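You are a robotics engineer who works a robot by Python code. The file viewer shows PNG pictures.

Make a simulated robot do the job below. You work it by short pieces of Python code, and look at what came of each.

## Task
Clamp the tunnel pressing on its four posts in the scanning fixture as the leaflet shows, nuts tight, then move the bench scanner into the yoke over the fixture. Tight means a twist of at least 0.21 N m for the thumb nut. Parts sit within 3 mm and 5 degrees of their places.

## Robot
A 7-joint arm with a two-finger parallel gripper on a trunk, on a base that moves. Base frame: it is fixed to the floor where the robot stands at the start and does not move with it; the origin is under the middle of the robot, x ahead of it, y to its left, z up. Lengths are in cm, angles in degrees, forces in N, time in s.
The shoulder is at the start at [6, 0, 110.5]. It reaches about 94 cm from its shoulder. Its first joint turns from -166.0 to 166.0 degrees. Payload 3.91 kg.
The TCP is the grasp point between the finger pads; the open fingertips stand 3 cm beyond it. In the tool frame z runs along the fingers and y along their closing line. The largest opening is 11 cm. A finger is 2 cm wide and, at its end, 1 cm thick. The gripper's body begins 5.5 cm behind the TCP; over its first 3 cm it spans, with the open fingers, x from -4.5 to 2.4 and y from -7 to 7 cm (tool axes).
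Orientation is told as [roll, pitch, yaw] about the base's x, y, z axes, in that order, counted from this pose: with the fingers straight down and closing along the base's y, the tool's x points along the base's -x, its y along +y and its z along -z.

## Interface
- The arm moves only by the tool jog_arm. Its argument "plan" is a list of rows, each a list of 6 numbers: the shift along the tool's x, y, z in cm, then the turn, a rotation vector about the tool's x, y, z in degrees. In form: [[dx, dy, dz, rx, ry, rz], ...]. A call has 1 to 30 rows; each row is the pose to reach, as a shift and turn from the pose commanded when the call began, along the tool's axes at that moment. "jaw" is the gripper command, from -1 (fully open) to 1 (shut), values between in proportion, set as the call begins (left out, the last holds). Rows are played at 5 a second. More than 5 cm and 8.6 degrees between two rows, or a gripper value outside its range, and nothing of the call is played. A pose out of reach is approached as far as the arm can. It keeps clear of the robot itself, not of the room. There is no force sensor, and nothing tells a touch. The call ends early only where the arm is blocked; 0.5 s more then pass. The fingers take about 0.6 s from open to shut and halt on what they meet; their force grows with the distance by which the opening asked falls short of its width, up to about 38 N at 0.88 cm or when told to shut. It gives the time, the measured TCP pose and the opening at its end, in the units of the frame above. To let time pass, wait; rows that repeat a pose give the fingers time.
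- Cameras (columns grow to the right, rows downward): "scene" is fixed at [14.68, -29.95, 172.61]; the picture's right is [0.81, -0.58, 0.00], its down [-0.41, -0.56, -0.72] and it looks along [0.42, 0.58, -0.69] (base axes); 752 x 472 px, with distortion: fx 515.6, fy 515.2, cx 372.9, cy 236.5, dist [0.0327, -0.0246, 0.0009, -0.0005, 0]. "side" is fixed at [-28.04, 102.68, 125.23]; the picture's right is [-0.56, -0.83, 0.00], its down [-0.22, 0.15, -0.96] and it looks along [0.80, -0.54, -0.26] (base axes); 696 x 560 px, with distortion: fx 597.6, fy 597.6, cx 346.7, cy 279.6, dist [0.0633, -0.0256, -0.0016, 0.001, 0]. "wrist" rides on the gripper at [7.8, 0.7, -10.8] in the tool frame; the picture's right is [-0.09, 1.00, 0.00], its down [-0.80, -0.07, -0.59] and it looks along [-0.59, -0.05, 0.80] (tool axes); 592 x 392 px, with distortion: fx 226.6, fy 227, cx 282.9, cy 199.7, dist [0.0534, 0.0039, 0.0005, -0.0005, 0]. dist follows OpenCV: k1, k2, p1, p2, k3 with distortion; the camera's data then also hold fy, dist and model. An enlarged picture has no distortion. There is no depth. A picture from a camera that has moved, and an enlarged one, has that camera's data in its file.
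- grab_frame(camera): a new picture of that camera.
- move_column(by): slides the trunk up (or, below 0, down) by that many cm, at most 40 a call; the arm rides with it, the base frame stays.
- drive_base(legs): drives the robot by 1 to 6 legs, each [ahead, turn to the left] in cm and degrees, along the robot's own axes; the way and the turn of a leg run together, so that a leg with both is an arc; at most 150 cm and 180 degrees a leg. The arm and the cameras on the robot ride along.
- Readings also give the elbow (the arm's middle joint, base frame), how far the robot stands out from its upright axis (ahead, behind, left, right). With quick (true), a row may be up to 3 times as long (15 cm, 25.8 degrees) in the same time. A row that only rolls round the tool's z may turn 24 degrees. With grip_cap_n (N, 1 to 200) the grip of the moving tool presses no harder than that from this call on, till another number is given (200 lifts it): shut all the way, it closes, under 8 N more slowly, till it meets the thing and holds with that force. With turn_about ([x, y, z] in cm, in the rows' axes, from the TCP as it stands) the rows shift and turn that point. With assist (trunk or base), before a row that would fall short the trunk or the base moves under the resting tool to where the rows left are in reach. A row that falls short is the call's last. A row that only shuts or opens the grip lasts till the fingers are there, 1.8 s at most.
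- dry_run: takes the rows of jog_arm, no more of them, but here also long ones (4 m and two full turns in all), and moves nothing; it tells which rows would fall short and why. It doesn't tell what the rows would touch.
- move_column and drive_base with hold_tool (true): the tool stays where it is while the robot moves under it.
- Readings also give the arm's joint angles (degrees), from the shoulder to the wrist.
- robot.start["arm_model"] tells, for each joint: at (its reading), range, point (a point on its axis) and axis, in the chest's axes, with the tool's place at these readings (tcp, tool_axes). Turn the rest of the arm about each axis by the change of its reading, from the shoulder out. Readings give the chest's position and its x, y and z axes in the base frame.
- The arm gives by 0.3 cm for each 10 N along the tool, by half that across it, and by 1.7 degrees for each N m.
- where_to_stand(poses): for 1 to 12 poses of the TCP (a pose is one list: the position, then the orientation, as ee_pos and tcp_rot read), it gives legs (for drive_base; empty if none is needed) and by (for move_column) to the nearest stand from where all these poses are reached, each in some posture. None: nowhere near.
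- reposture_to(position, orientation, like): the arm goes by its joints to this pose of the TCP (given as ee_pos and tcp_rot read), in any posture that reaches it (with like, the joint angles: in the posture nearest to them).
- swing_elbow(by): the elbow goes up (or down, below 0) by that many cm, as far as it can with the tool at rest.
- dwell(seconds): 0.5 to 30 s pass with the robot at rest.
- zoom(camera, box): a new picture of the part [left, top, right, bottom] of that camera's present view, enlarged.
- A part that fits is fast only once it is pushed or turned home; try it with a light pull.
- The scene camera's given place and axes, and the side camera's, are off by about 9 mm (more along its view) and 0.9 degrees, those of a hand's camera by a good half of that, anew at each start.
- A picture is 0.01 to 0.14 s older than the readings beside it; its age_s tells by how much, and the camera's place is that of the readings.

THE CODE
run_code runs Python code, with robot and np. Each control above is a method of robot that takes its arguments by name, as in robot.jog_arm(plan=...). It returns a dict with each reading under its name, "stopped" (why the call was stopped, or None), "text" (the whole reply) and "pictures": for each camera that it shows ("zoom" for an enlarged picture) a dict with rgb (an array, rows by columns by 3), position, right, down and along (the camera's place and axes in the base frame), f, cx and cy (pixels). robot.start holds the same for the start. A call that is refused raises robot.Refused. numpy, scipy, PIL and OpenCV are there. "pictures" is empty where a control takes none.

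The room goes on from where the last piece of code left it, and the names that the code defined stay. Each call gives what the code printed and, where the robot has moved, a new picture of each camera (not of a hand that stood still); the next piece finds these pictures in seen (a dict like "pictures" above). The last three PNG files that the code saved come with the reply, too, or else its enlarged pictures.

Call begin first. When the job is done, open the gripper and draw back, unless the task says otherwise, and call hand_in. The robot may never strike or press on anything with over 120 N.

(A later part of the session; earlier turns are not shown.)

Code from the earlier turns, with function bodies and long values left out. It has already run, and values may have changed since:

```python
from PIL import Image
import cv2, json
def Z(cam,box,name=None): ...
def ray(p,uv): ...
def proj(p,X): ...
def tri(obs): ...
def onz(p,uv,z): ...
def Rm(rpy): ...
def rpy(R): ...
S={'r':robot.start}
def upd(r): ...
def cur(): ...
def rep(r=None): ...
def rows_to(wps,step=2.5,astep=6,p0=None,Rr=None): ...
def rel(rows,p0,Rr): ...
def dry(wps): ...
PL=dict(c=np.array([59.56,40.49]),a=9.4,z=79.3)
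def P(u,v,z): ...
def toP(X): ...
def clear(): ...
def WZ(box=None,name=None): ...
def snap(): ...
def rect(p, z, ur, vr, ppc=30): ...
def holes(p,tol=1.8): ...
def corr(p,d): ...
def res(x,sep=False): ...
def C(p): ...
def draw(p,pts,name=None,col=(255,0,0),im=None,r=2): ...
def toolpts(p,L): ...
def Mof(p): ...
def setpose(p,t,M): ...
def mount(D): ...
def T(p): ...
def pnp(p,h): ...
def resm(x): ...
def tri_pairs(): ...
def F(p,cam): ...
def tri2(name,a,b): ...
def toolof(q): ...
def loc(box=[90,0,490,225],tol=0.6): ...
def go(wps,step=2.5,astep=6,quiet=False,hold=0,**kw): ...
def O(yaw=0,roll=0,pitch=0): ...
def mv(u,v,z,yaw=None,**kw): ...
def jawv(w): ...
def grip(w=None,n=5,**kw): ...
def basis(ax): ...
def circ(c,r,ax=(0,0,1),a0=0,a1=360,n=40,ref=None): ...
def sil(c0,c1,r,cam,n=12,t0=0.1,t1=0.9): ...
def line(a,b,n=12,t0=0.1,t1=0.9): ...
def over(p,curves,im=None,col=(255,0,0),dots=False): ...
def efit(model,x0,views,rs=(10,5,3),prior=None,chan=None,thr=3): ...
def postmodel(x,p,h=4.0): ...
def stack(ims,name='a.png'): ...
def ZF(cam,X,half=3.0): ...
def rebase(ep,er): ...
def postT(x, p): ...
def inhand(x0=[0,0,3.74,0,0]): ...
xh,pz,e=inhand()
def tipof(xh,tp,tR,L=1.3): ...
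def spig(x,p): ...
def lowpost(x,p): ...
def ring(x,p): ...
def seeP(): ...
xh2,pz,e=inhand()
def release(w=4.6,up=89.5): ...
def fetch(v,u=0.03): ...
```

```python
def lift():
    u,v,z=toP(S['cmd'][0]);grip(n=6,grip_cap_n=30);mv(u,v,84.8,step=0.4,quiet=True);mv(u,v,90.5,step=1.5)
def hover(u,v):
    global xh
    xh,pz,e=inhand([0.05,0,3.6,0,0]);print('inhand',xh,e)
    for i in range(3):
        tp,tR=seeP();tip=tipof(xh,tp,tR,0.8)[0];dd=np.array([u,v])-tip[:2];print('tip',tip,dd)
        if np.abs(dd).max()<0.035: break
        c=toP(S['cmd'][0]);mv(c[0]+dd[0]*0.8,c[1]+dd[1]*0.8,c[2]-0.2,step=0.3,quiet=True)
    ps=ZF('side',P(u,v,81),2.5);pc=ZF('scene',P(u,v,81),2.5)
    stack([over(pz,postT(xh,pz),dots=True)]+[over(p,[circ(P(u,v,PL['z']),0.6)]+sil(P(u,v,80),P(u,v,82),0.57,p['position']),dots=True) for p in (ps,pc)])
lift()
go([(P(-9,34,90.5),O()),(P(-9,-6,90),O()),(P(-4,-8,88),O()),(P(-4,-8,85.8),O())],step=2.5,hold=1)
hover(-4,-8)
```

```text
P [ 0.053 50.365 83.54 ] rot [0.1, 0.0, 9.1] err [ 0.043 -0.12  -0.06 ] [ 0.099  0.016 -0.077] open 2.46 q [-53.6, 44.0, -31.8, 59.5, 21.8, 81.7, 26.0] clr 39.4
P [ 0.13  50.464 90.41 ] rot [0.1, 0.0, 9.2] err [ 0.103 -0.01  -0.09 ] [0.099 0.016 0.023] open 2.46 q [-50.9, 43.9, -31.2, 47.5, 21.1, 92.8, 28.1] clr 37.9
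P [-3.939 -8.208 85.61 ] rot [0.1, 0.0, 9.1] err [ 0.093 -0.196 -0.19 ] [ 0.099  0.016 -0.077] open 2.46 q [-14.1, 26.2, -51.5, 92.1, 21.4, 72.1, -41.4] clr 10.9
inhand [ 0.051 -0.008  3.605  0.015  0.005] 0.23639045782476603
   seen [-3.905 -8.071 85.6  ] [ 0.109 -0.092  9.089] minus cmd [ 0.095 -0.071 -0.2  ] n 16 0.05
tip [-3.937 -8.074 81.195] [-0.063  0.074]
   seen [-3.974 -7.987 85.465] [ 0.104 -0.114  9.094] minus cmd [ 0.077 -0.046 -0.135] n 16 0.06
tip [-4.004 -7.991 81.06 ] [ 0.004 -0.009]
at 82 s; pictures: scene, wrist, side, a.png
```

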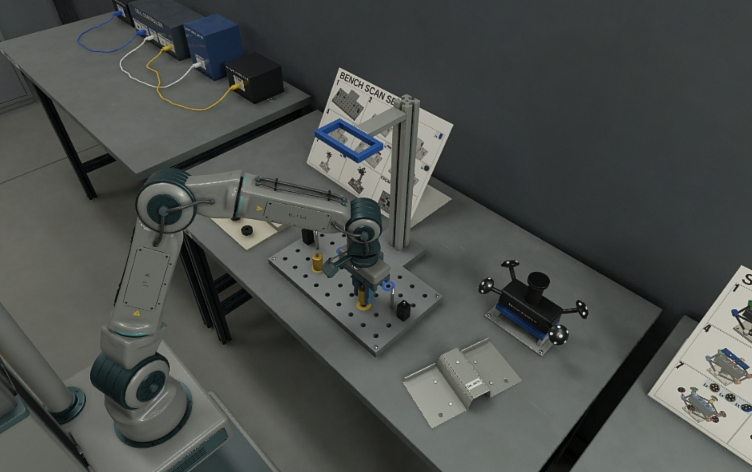

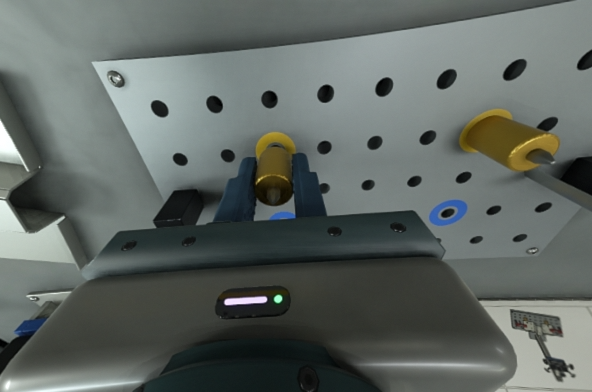

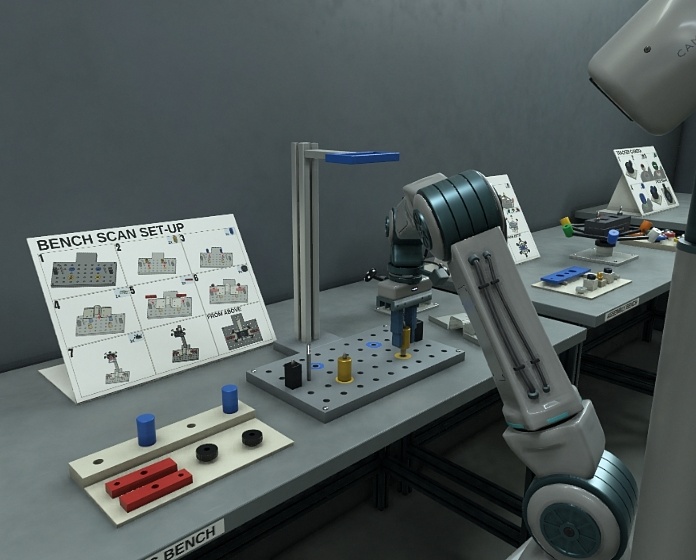

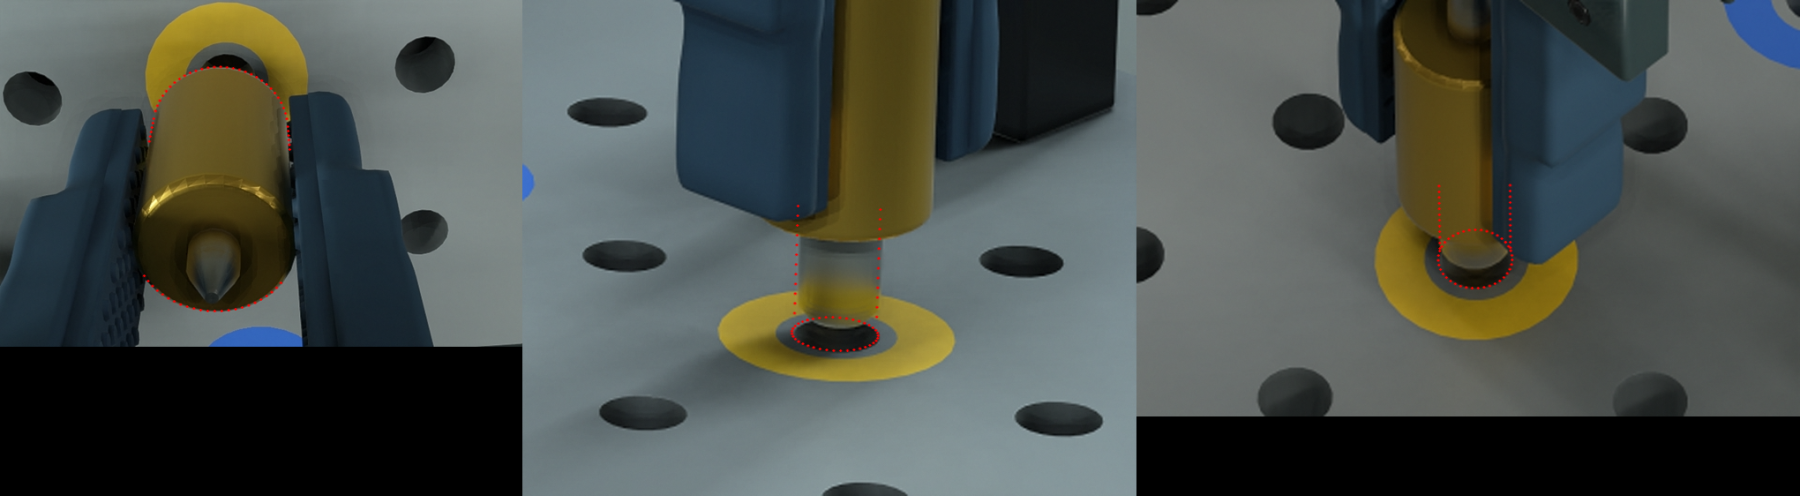

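```python
def insert(du=0.015,dv=0.015):
    u,v,z=toP(S['cmd'][0]);u+=du;v+=dv
    for z in (84.9,84.5,84.0,83.6,83.2):
        mv(u,v,z,step=0.3,quiet=True);tp,tR=seeP()
        if z>83.7 and tp[2]-z>0.12: print('RESISTS');return False
    ok=tp[2]<83.7
    stack([WZ([235,130,335,215])['rgb'],ZF('side',P(u,v,81.5),3)['rgb']])
    mv(u,v,tp[2]+0.05,quiet=True)
    return ok
print(insert())
```

```text
seen [-3.95  -7.963 84.722] [ 0.058 -0.06   9.094] minus cmd [ 0.086 -0.038 -0.178] n 16 0.05
   seen [-3.97  -7.959 84.423] [-0.02  -0.159  9.112] minus cmd [ 0.066 -0.033 -0.077] n 16 0.06
   seen [-3.943 -7.967 83.867] [ 0.095 -0.058  9.118] minus cmd [ 0.092 -0.042 -0.133] n 15 0.05
   seen [-3.976 -7.959 83.576] [-0.009 -0.239  9.083] minus cmd [ 0.059 -0.034 -0.024] n 15 0.04
   seen [-3.974 -7.964 83.576] [ 0.052 -0.195  9.081] minus cmd [ 0.061 -0.038  0.376] n 15 0.05
True
at 85 s; pictures: scene, wrist, side, a.png
```

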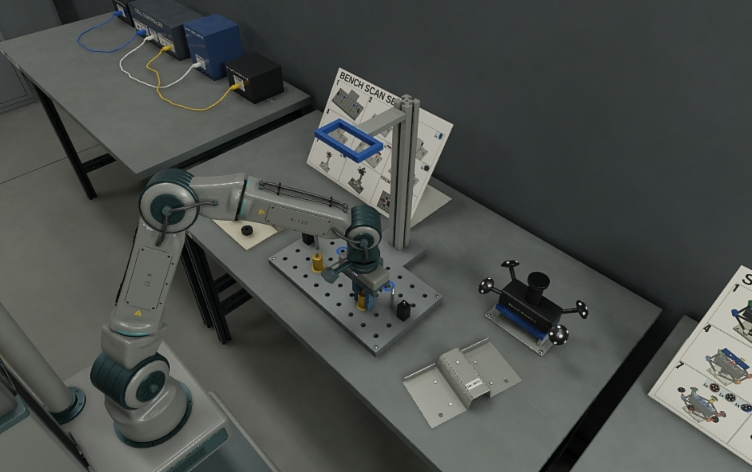

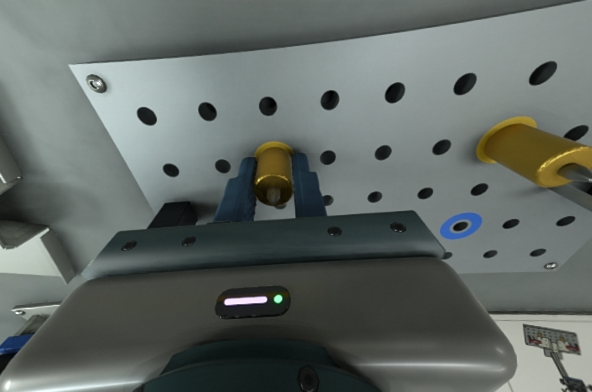

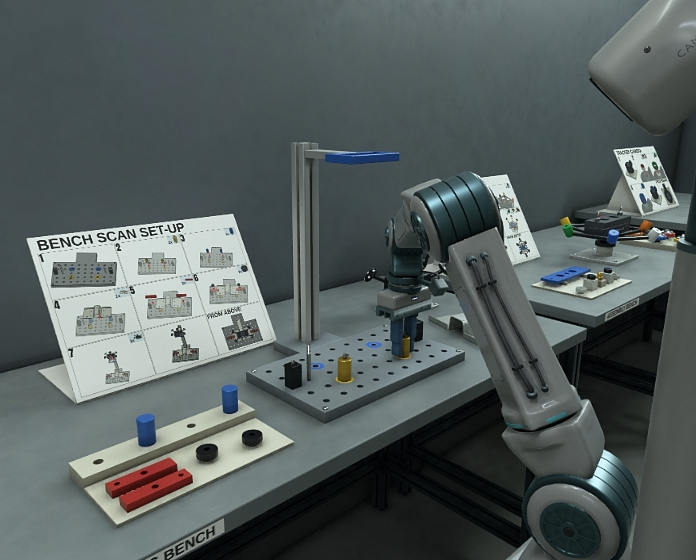

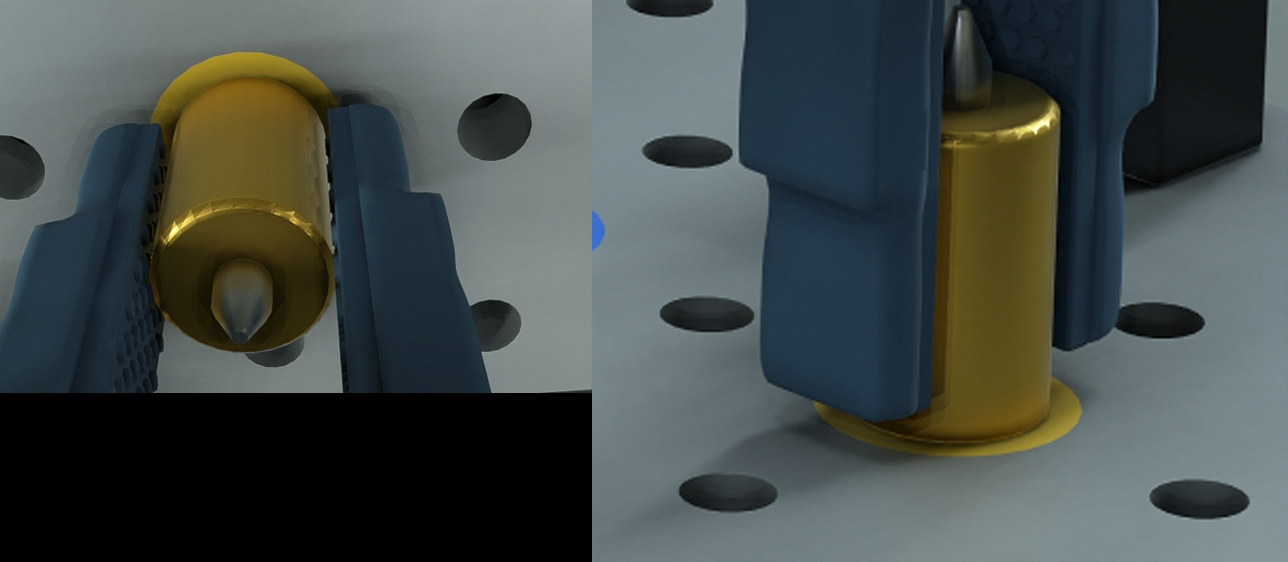

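```python
release(); d=fetch(43.49)
```

```text
P [-4.074 -7.973 89.31 ] rot [-0.1, -0.2, 9.1] err [-0.03  -0.053 -0.19 ] [-0.067 -0.213 -0.077] open 4.66 q [-15.0, 24.6, -52.9, 88.0, 20.0, 77.1, -40.0] clr 7.6
P [ 0.063 43.526 90.02 ] rot [-0.1, -0.1, 9.1] err [0.026 0.041 0.02 ] [-0.083 -0.115 -0.077] open 5.06 q [-53.3, 36.8, -38.4, 63.2, 21.7, 86.6, 19.4] clr 34.5
post [ 0.086 43.594 79.9    1.244] 0.32030124750817257 67 tool [ 0.096 43.627 89.999]
P [ 0.018 43.564 83.54 ] rot [0.0, -0.2, 9.1] err [-0.024  0.071 -0.06 ] [ 0.032 -0.197 -0.077] open 5.06 q [-54.3, 37.8, -36.9, 72.2, 22.1, 76.8, 18.1] clr 35.8
post minus tool [-0.038 -0.096] 0.7063313901711221 68
at 94 s; pictures: scene, wrist, side, a.png
```

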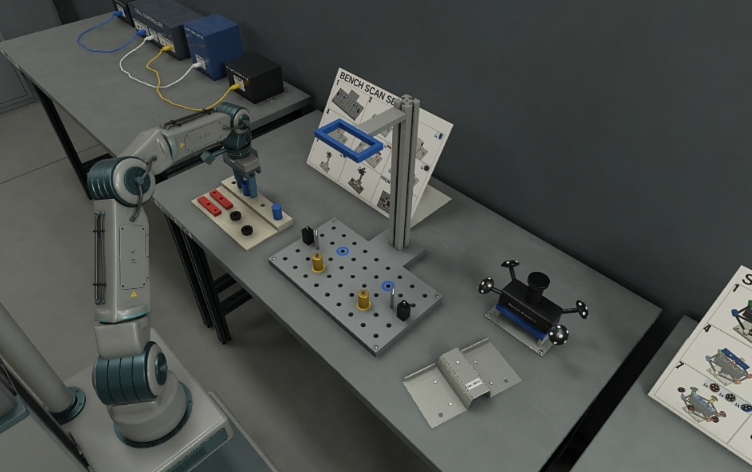

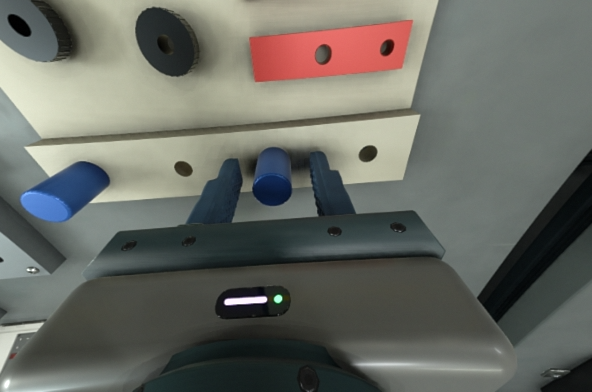

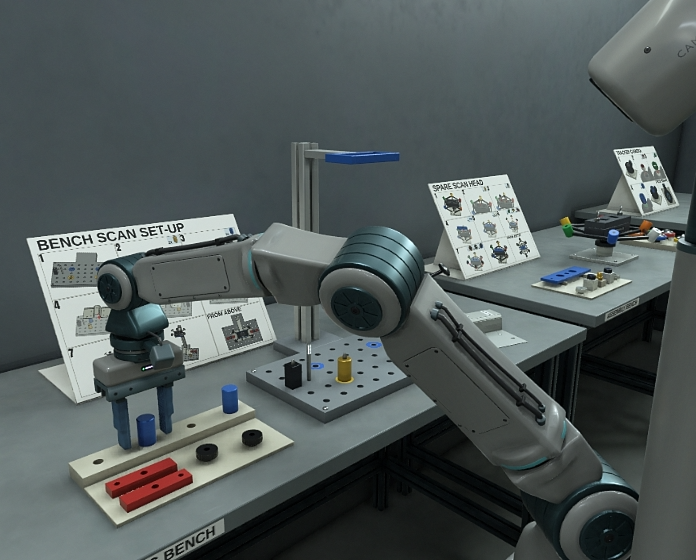

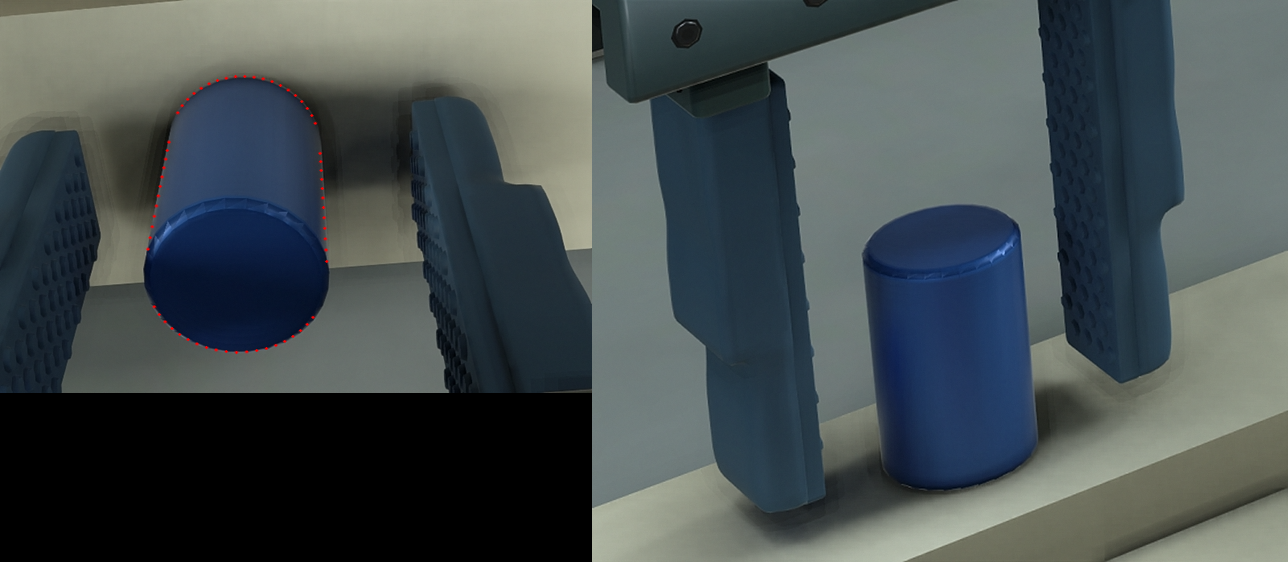

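```python
mv(0.03,43.42,83.6,quiet=True);lift()
go([(P(-9,34,90.5),O()),(P(-9,8,90.5),O()),(P(-9,0,88),O()),(P(2,0,87),O())],step=2.5)
go([(P(4,-3,87),O()),(P(4,-8,87),O()),(P(4,-8,85.8),O())],step=2,hold=1)
hover(4,-8)
```

```text
P [ 0.176 43.477 83.53 ] rot [0.0, -0.1, 9.1] err [ 0.135  0.08  -0.07 ] [ 0.016 -0.099 -0.077] open 2.43 q [-54.9, 38.3, -38.5, 72.3, 23.4, 77.1, 17.1] clr 35.8
P [ 0.071 43.393 90.55 ] rot [0.0, 0.0, 9.1] err [ 0.045 -0.02   0.05 ] [ 0.     0.    -0.077] open 2.43 q [-53.0, 36.7, -38.3, 62.6, 21.9, 87.2, 19.3] clr 34.2
P [ 2.145 -0.013 86.84 ] rot [0.0, -0.1, 9.1] err [ 0.146  0.01  -0.16 ] [ 0.016 -0.099 -0.077] open 2.43 q [-21.0, 30.9, -50.8, 83.4, 24.2, 77.2, -31.5] clr 9.0
P [ 4.03  -8.097 85.58 ] rot [0.0, -0.1, 9.1] err [ 0.045 -0.091 -0.22 ] [ 0.016 -0.099 -0.077] open 2.43 q [-8.4, 38.1, -49.0, 74.0, 28.2, 80.2, -39.3] clr 10.3
inhand [0.046 0.004 3.601 0.012 0.   ] 0.26274747316193303
   seen [ 4.098 -8.039 85.645] [0.178 0.047 9.111] minus cmd [ 0.098 -0.039 -0.155] n 18 0.2
tip [ 4.058 -8.022 81.244] [-0.058  0.022]
   seen [ 4.037 -7.961 85.469] [0.158 0.018 9.089] minus cmd [ 0.084  0.022 -0.131] n 17 0.09
tip [ 3.999 -7.945 81.069] [ 0.001 -0.055]
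   seen [ 3.976 -8.023 85.277] [0.151 0.013 9.088] minus cmd [ 0.023  0.003 -0.123] n 17 0.05
tip [ 3.939 -8.008 80.876] [0.061 0.008]
at 109 s; pictures: scene, wrist, side, a.png
```

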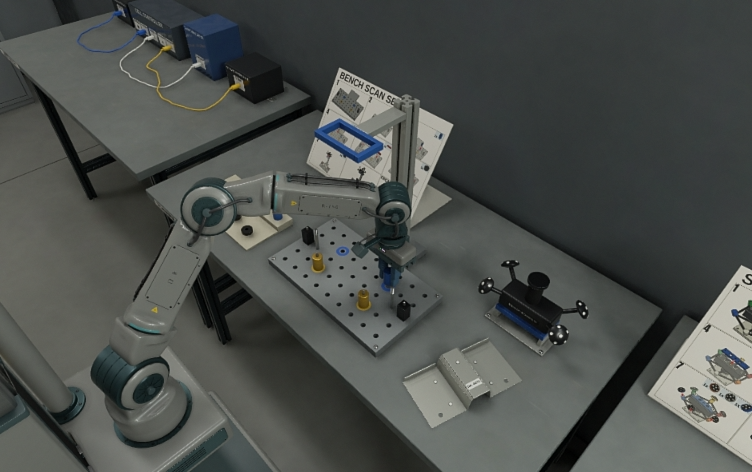

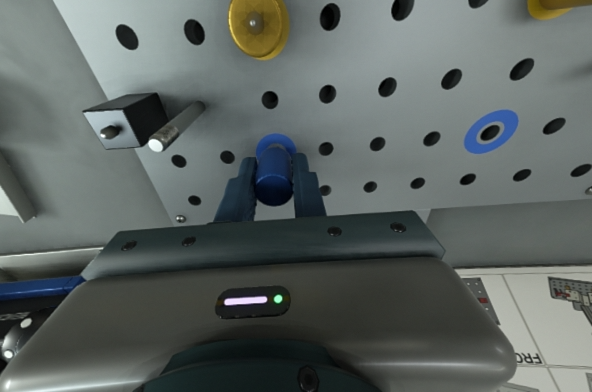

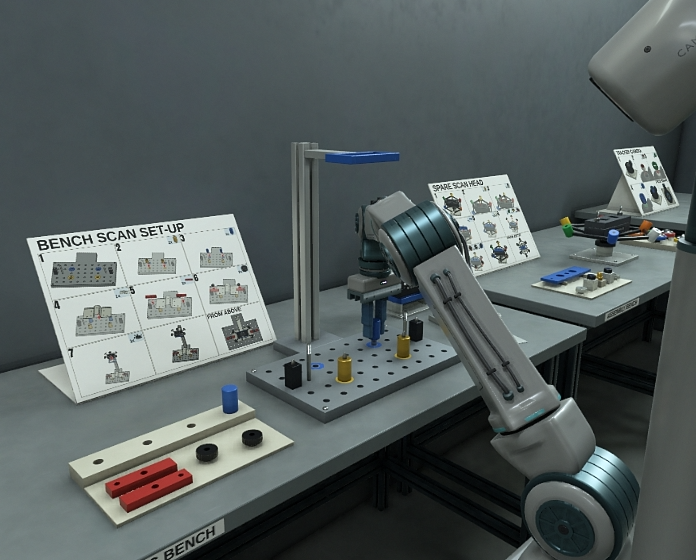

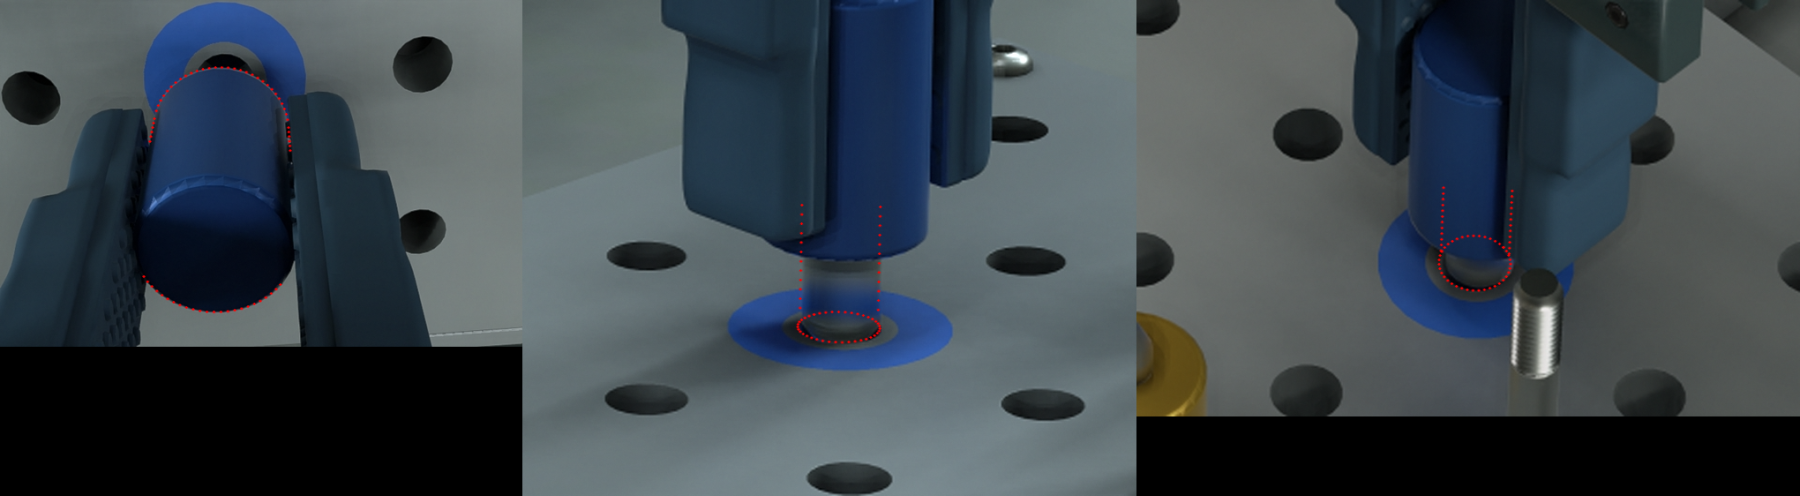

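```python
print(insert(0,0))
```

```text
seen [ 4.085 -8.026 84.762] [0.181 0.08  9.093] minus cmd [ 0.082 -0.006 -0.138] n 16 0.05
   seen [ 4.077 -8.022 84.394] [0.156 0.031 9.094] minus cmd [ 0.074 -0.002 -0.106] n 16 0.06
   seen [ 4.076 -8.013 83.855] [0.132 0.068 9.084] minus cmd [ 0.073  0.007 -0.145] n 16 0.06
   seen [ 4.069 -7.989 83.576] [ 0.129 -0.001  9.082] minus cmd [ 0.066  0.031 -0.024] n 16 0.05
   seen [ 4.061 -7.979 83.572] [-0.012 -0.158  9.066] minus cmd [0.058 0.041 0.372] n 16 0.05
True
at 113 s; pictures: scene, wrist, side, a.png
```

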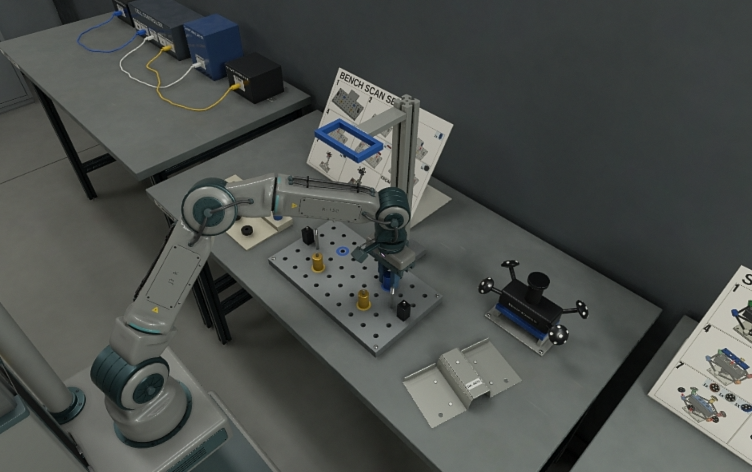

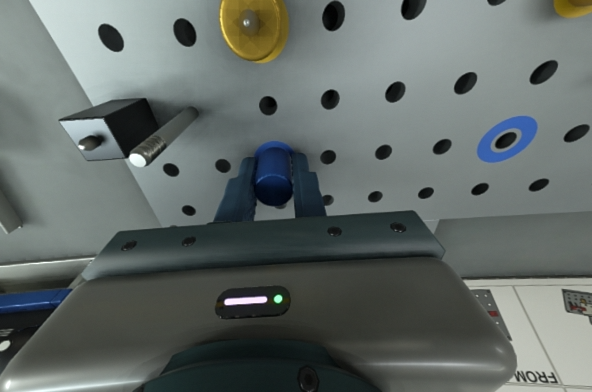

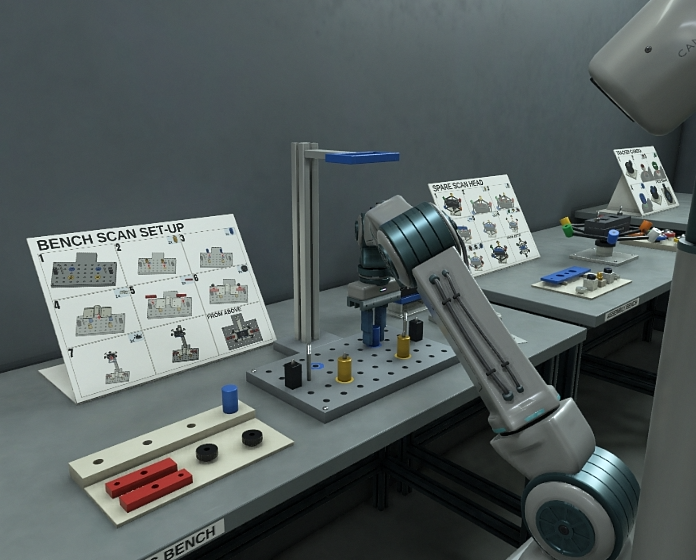

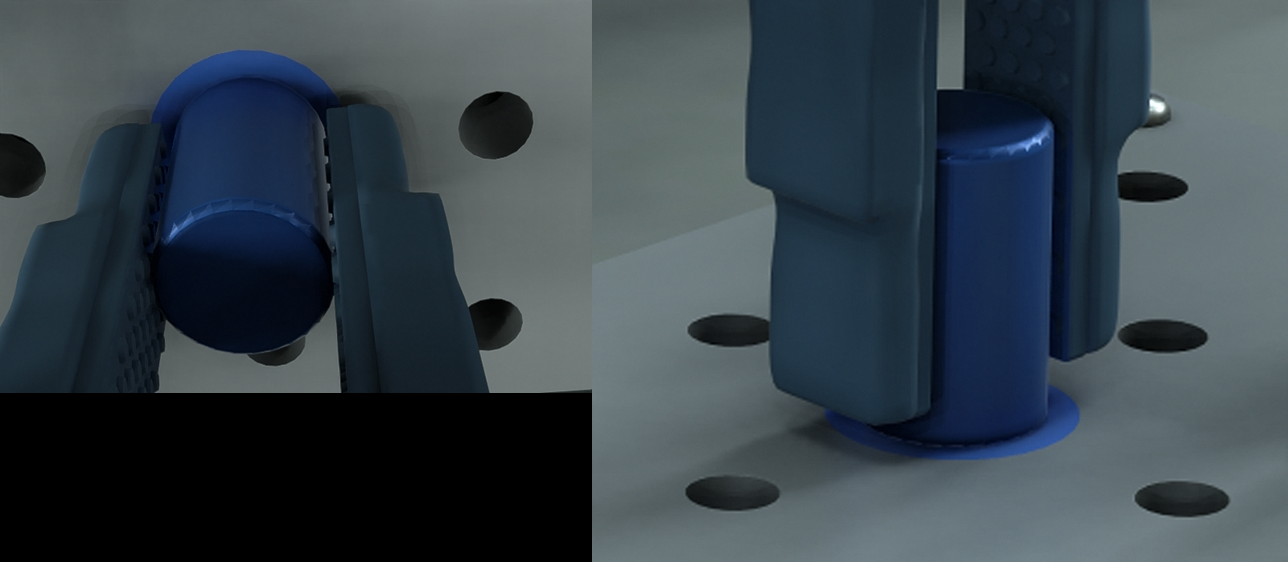

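```python
release(up=88); go([(P(4,0,88),O()),(P(-7,0,88.5),O())]); d=fetch(29.47)
```

```text
P [ 3.946 -7.993 87.94 ] rot [0.1, 0.1, 9.1] err [-0.061  0.018 -0.06 ] [ 0.083  0.115 -0.077] open 4.6 q [-8.5, 37.4, -50.0, 71.3, 27.9, 83.4, -38.6] clr 8.6
P [-7.018 -0.052 88.33 ] rot [0.1, 0.0, 9.1] err [-0.01  -0.055 -0.17 ] [ 0.099  0.016 -0.077] open 4.6 q [-31.4, 15.6, -56.3, 100.1, 13.7, 71.5, -28.4] clr 9.2
P [ 0.124 29.487 89.87 ] rot [0.1, 0.1, 9.0] err [ 0.09   0.031 -0.13 ] [ 0.083  0.115 -0.177] open 5.03 q [-51.2, 28.0, -47.0, 80.3, 20.4, 80.5, 4.0] clr 23.8
post [ 0.069 29.53  79.9    1.245] 0.3766211225929386 67 tool [ 0.079 29.549 89.953]
P [ 0.116 29.498 83.55 ] rot [0.1, 0.1, 9.0] err [ 0.08   0.041 -0.05 ] [ 0.083  0.115 -0.177] open 5.03 q [-50.7, 30.1, -44.8, 87.9, 21.9, 71.2, 2.4] clr 25.9
post minus tool [-0.105 -0.019] 0.6450874347260996 68
at 122 s; pictures: scene, wrist, side, a.png
```

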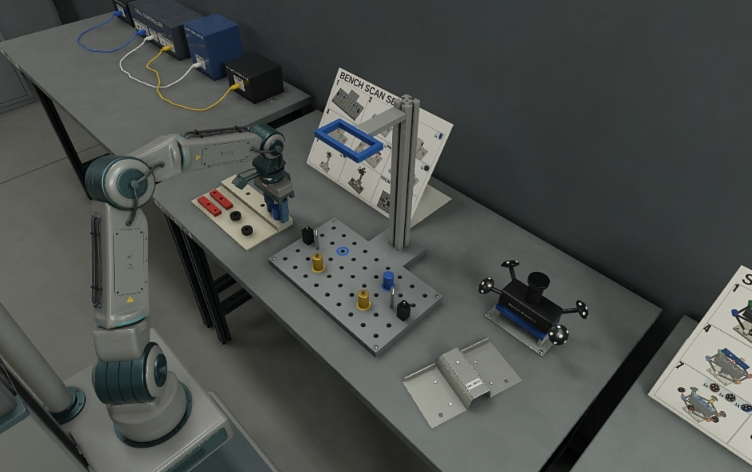

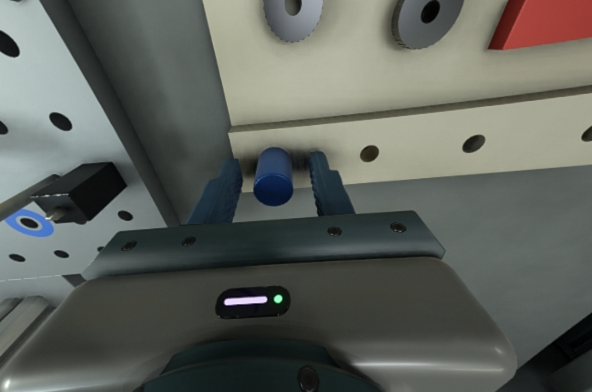

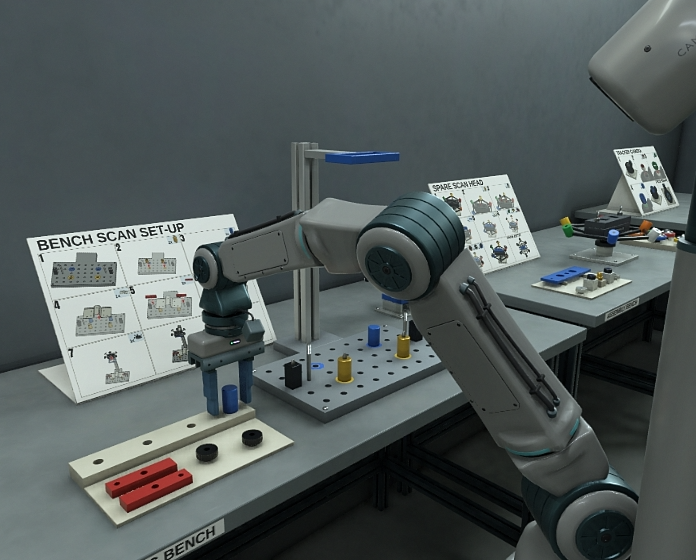

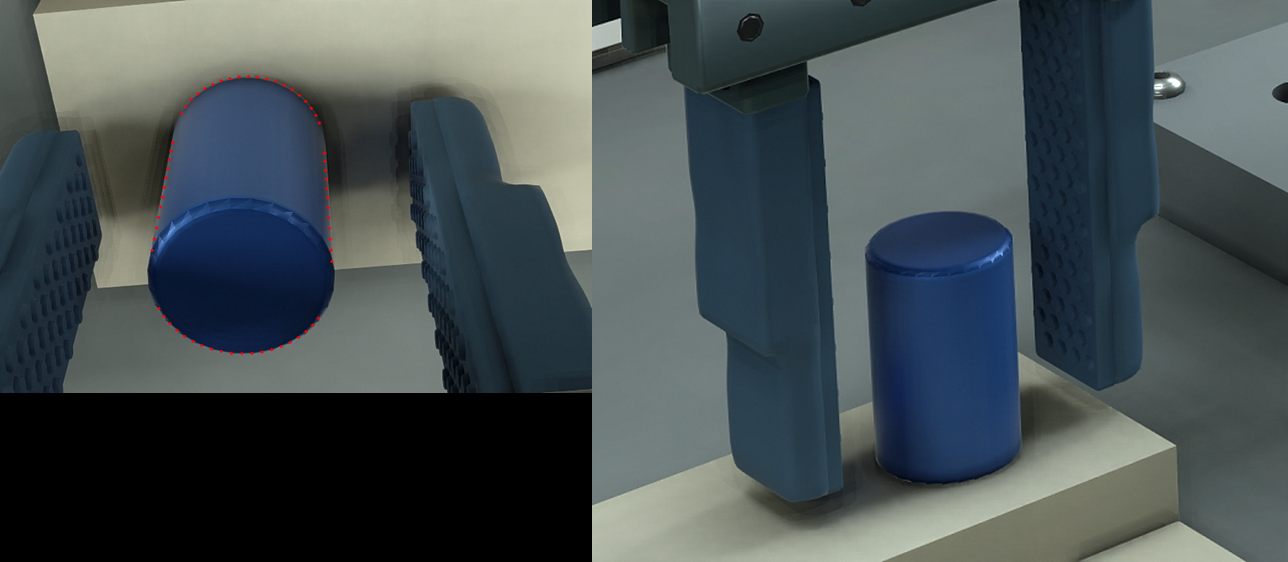

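```python
lift()
go([(P(-9,26,90.5),O()),(P(-9,8,90.5),O()),(P(-9,0,88),O()),(P(2,0,87),O())],step=2.5)
go([(P(4,3,87),O()),(P(4,8,87),O()),(P(4,8,85.8),O())],step=2,hold=1)
hover(4,8)
```

```text
P [ 0.161 29.46  83.56 ] rot [0.1, 0.1, 9.0] err [ 0.13   0.011 -0.04 ] [ 0.083  0.115 -0.177] open 2.4 q [-50.6, 30.1, -44.8, 87.8, 21.9, 71.2, 2.4] clr 25.8
P [-0.061 29.405 90.48 ] rot [0.0, 0.1, 9.0] err [-0.08  -0.079 -0.02 ] [-0.016  0.099 -0.177] open 2.4 q [-50.6, 27.7, -46.3, 79.5, 19.8, 81.2, 4.4] clr 23.6
P [ 2.     0.091 86.84 ] rot [0.0, 0.1, 9.0] err [-0.014  0.09  -0.16 ] [-0.016  0.099 -0.177] open 2.4 q [-22.3, 31.7, -53.0, 83.5, 25.4, 77.5, -32.3] clr 9.1
P [ 4.14   8.194 85.64 ] rot [0.2, -0.2, 9.1] err [ 0.107  0.213 -0.16 ] [ 0.229 -0.166 -0.077] open 2.4 q [-29.9, 33.0, -51.9, 83.2, 26.4, 76.4, -23.9] clr 11.0
inhand [-0.001  0.     3.601  0.013 -0.001] 0.23187470507680627
   seen [ 4.044  8.091 85.692] [ 0.234 -0.202  9.078] minus cmd [ 0.044  0.091 -0.108] n 17 0.11
tip [ 4.07   8.109 81.291] [-0.07  -0.109]
   seen [ 4.022  7.909 85.526] [ 0.254 -0.207  9.064] minus cmd [ 0.078 -0.003 -0.074] n 18 0.2
tip [ 4.049  7.929 81.126] [-0.049  0.071]
   seen [ 3.976  7.947 85.322] [ 0.227 -0.216  9.057] minus cmd [ 0.071 -0.022 -0.078] n 17 0.08
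tip [ 4.003  7.966 80.921] [-0.003  0.034]
at 135 s; pictures: scene, wrist, side, a.png
```

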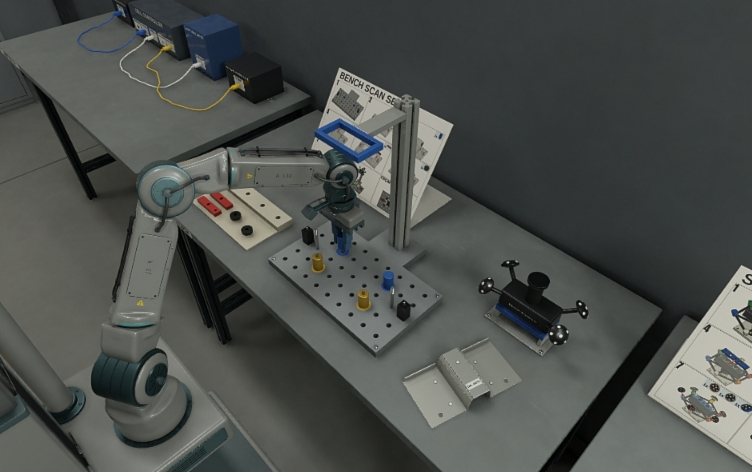

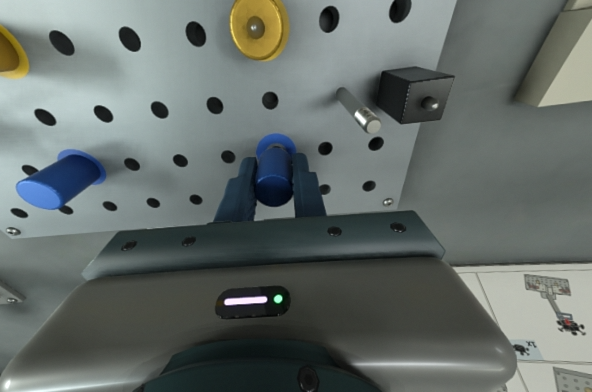

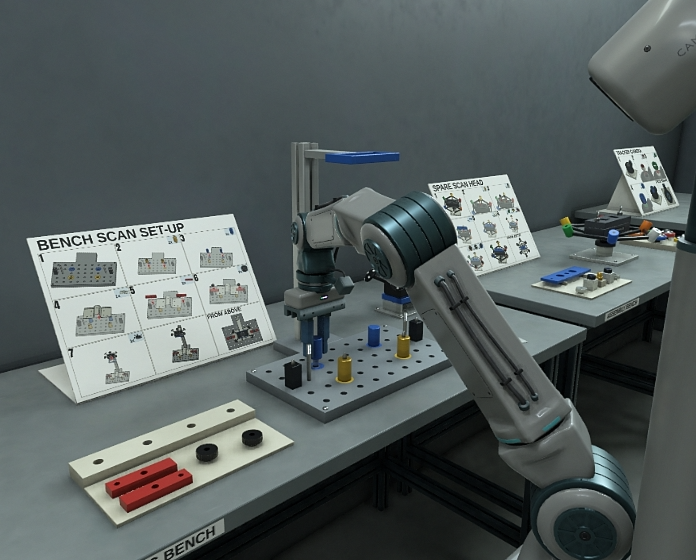

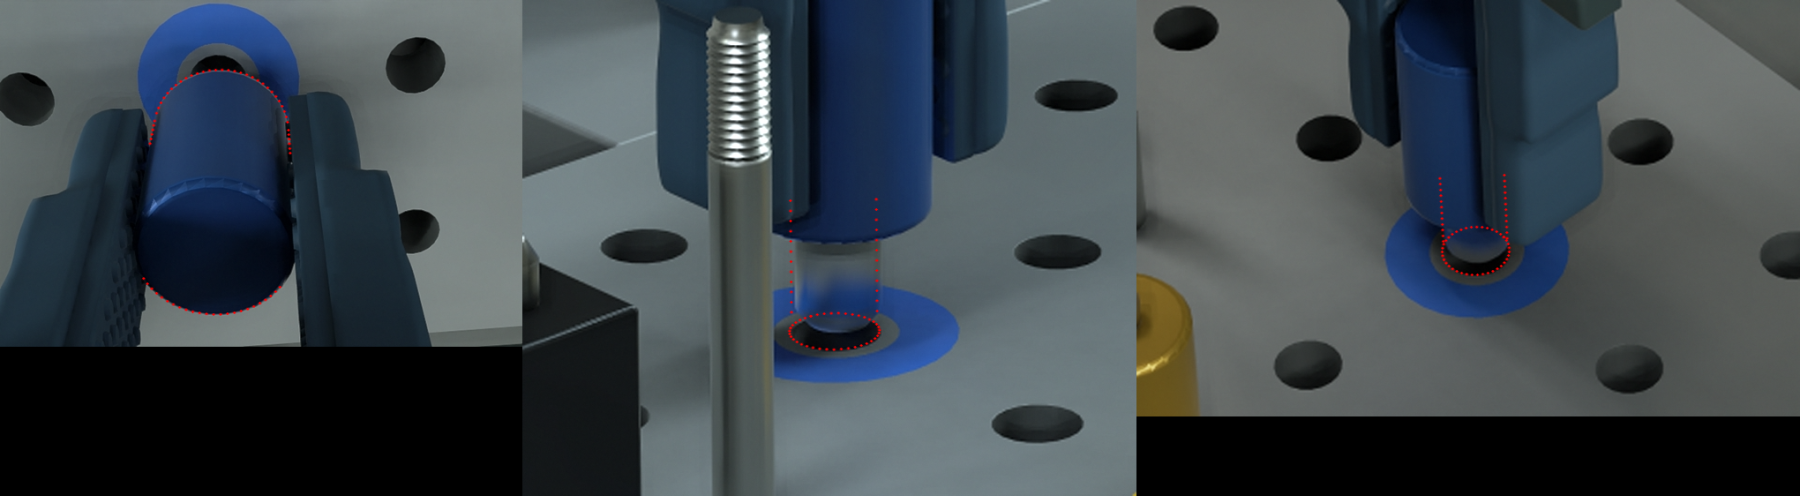

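```python
print(insert(0.02,0.04))
```

```text
seen [ 3.983  8.005 84.805] [ 0.215 -0.203  9.064] minus cmd [ 0.058 -0.004 -0.095] n 17 0.15
   seen [ 3.987  8.013 84.394] [ 0.236 -0.205  9.078] minus cmd [ 0.063  0.004 -0.106] n 16 0.2
   seen [ 4.015  8.013 83.886] [ 0.245 -0.177  9.   ] minus cmd [ 0.09   0.004 -0.114] n 15 0.09
   seen [ 4.01   8.017 83.547] [ 0.156 -0.244  9.032] minus cmd [ 0.086  0.008 -0.053] n 14 0.15
   seen [ 4.008  8.02  83.543] [ 0.117 -0.269  9.044] minus cmd [0.084 0.011 0.343] n 14 0.15
True
at 138 s; pictures: scene, wrist, side, a.png
```

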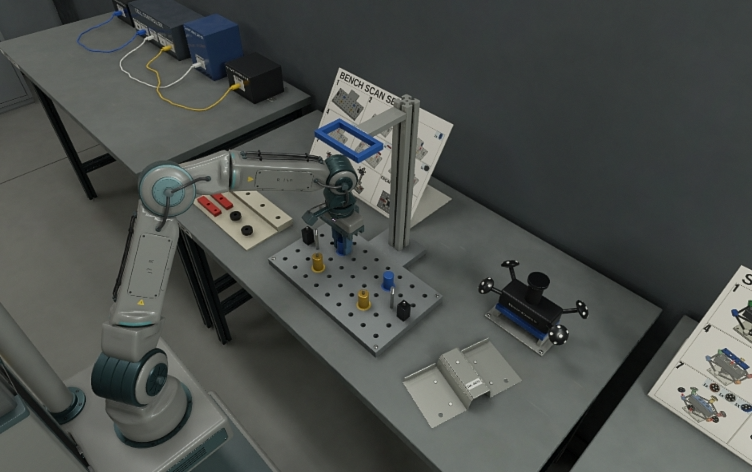

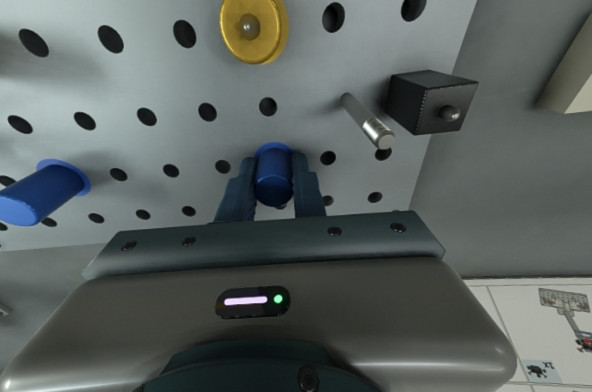

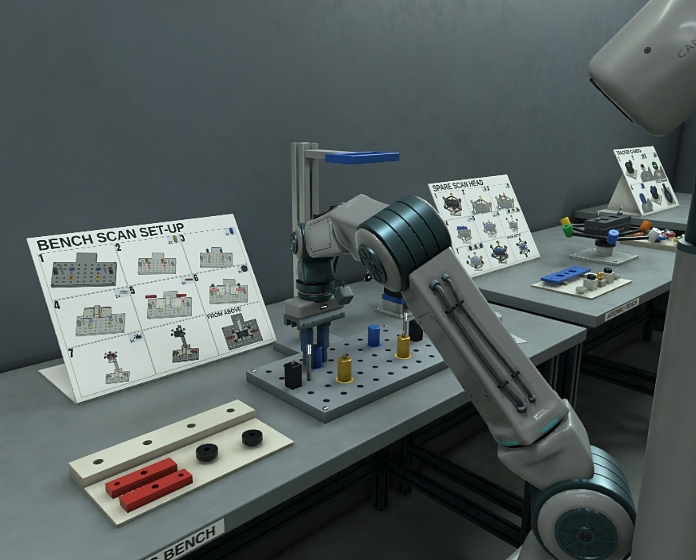

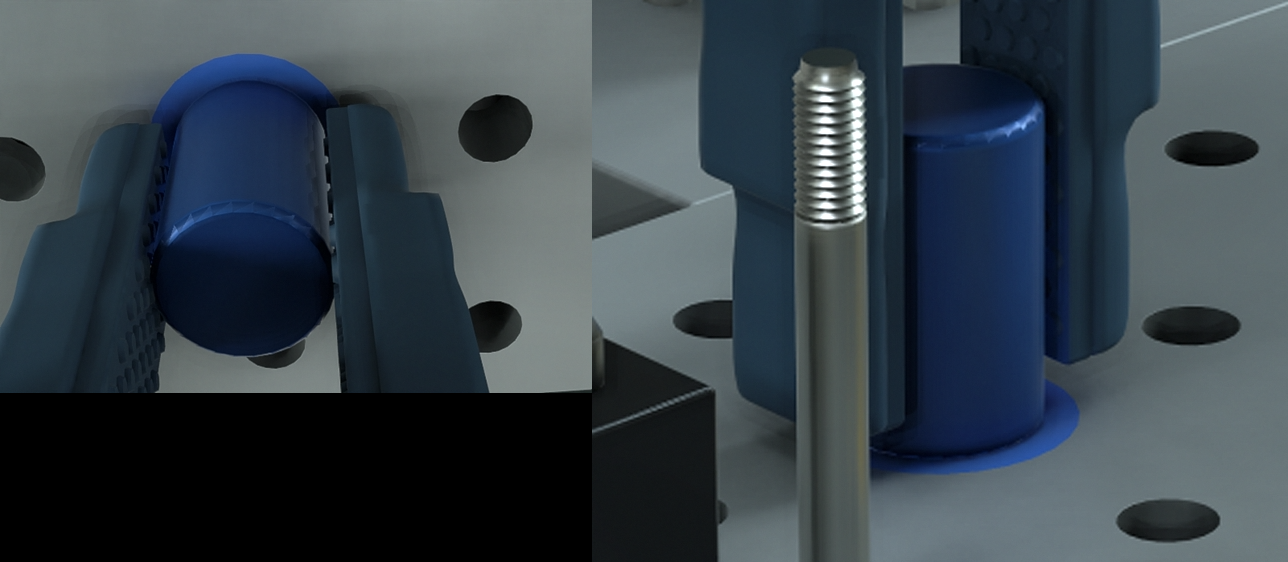

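```python
release(up=88); go([(P(4,0,88),O()),(P(-9,0,88.5),O()),(P(-14,12,92),O())])
PS=ZF('side',P(-3,-35,79),8);PC=ZF('scene',P(-3,-35,79),11)
Image.fromarray(cv2.resize(PS['rgb'],None,fx=2,fy=2,interpolation=cv2.INTER_CUBIC)).save('a.png');Image.fromarray(cv2.resize(PC['rgb'],None,fx=2,fy=2,interpolation=cv2.INTER_CUBIC)).save('b.png')
```

```text
P [ 3.996  7.994 87.85 ] rot [-0.1, -0.3, 9.0] err [ 0.073 -0.003 -0.15 ] [-0.051 -0.312 -0.177] open 4.61 q [-30.2, 32.2, -52.9, 80.7, 25.8, 79.4, -23.2] clr 9.1
P [-13.972  12.021  91.9  ] rot [-0.2, -0.3, 9.1] err [ 0.025  0.025 -0.1  ] [-0.15  -0.328 -0.078] open 4.61 q [-54.9, -6.9, -50.0, 110.7, -5.6, 73.5, 6.4] clr 13.3
at 144 s; pictures: scene, wrist, side, a.png, b.png
```

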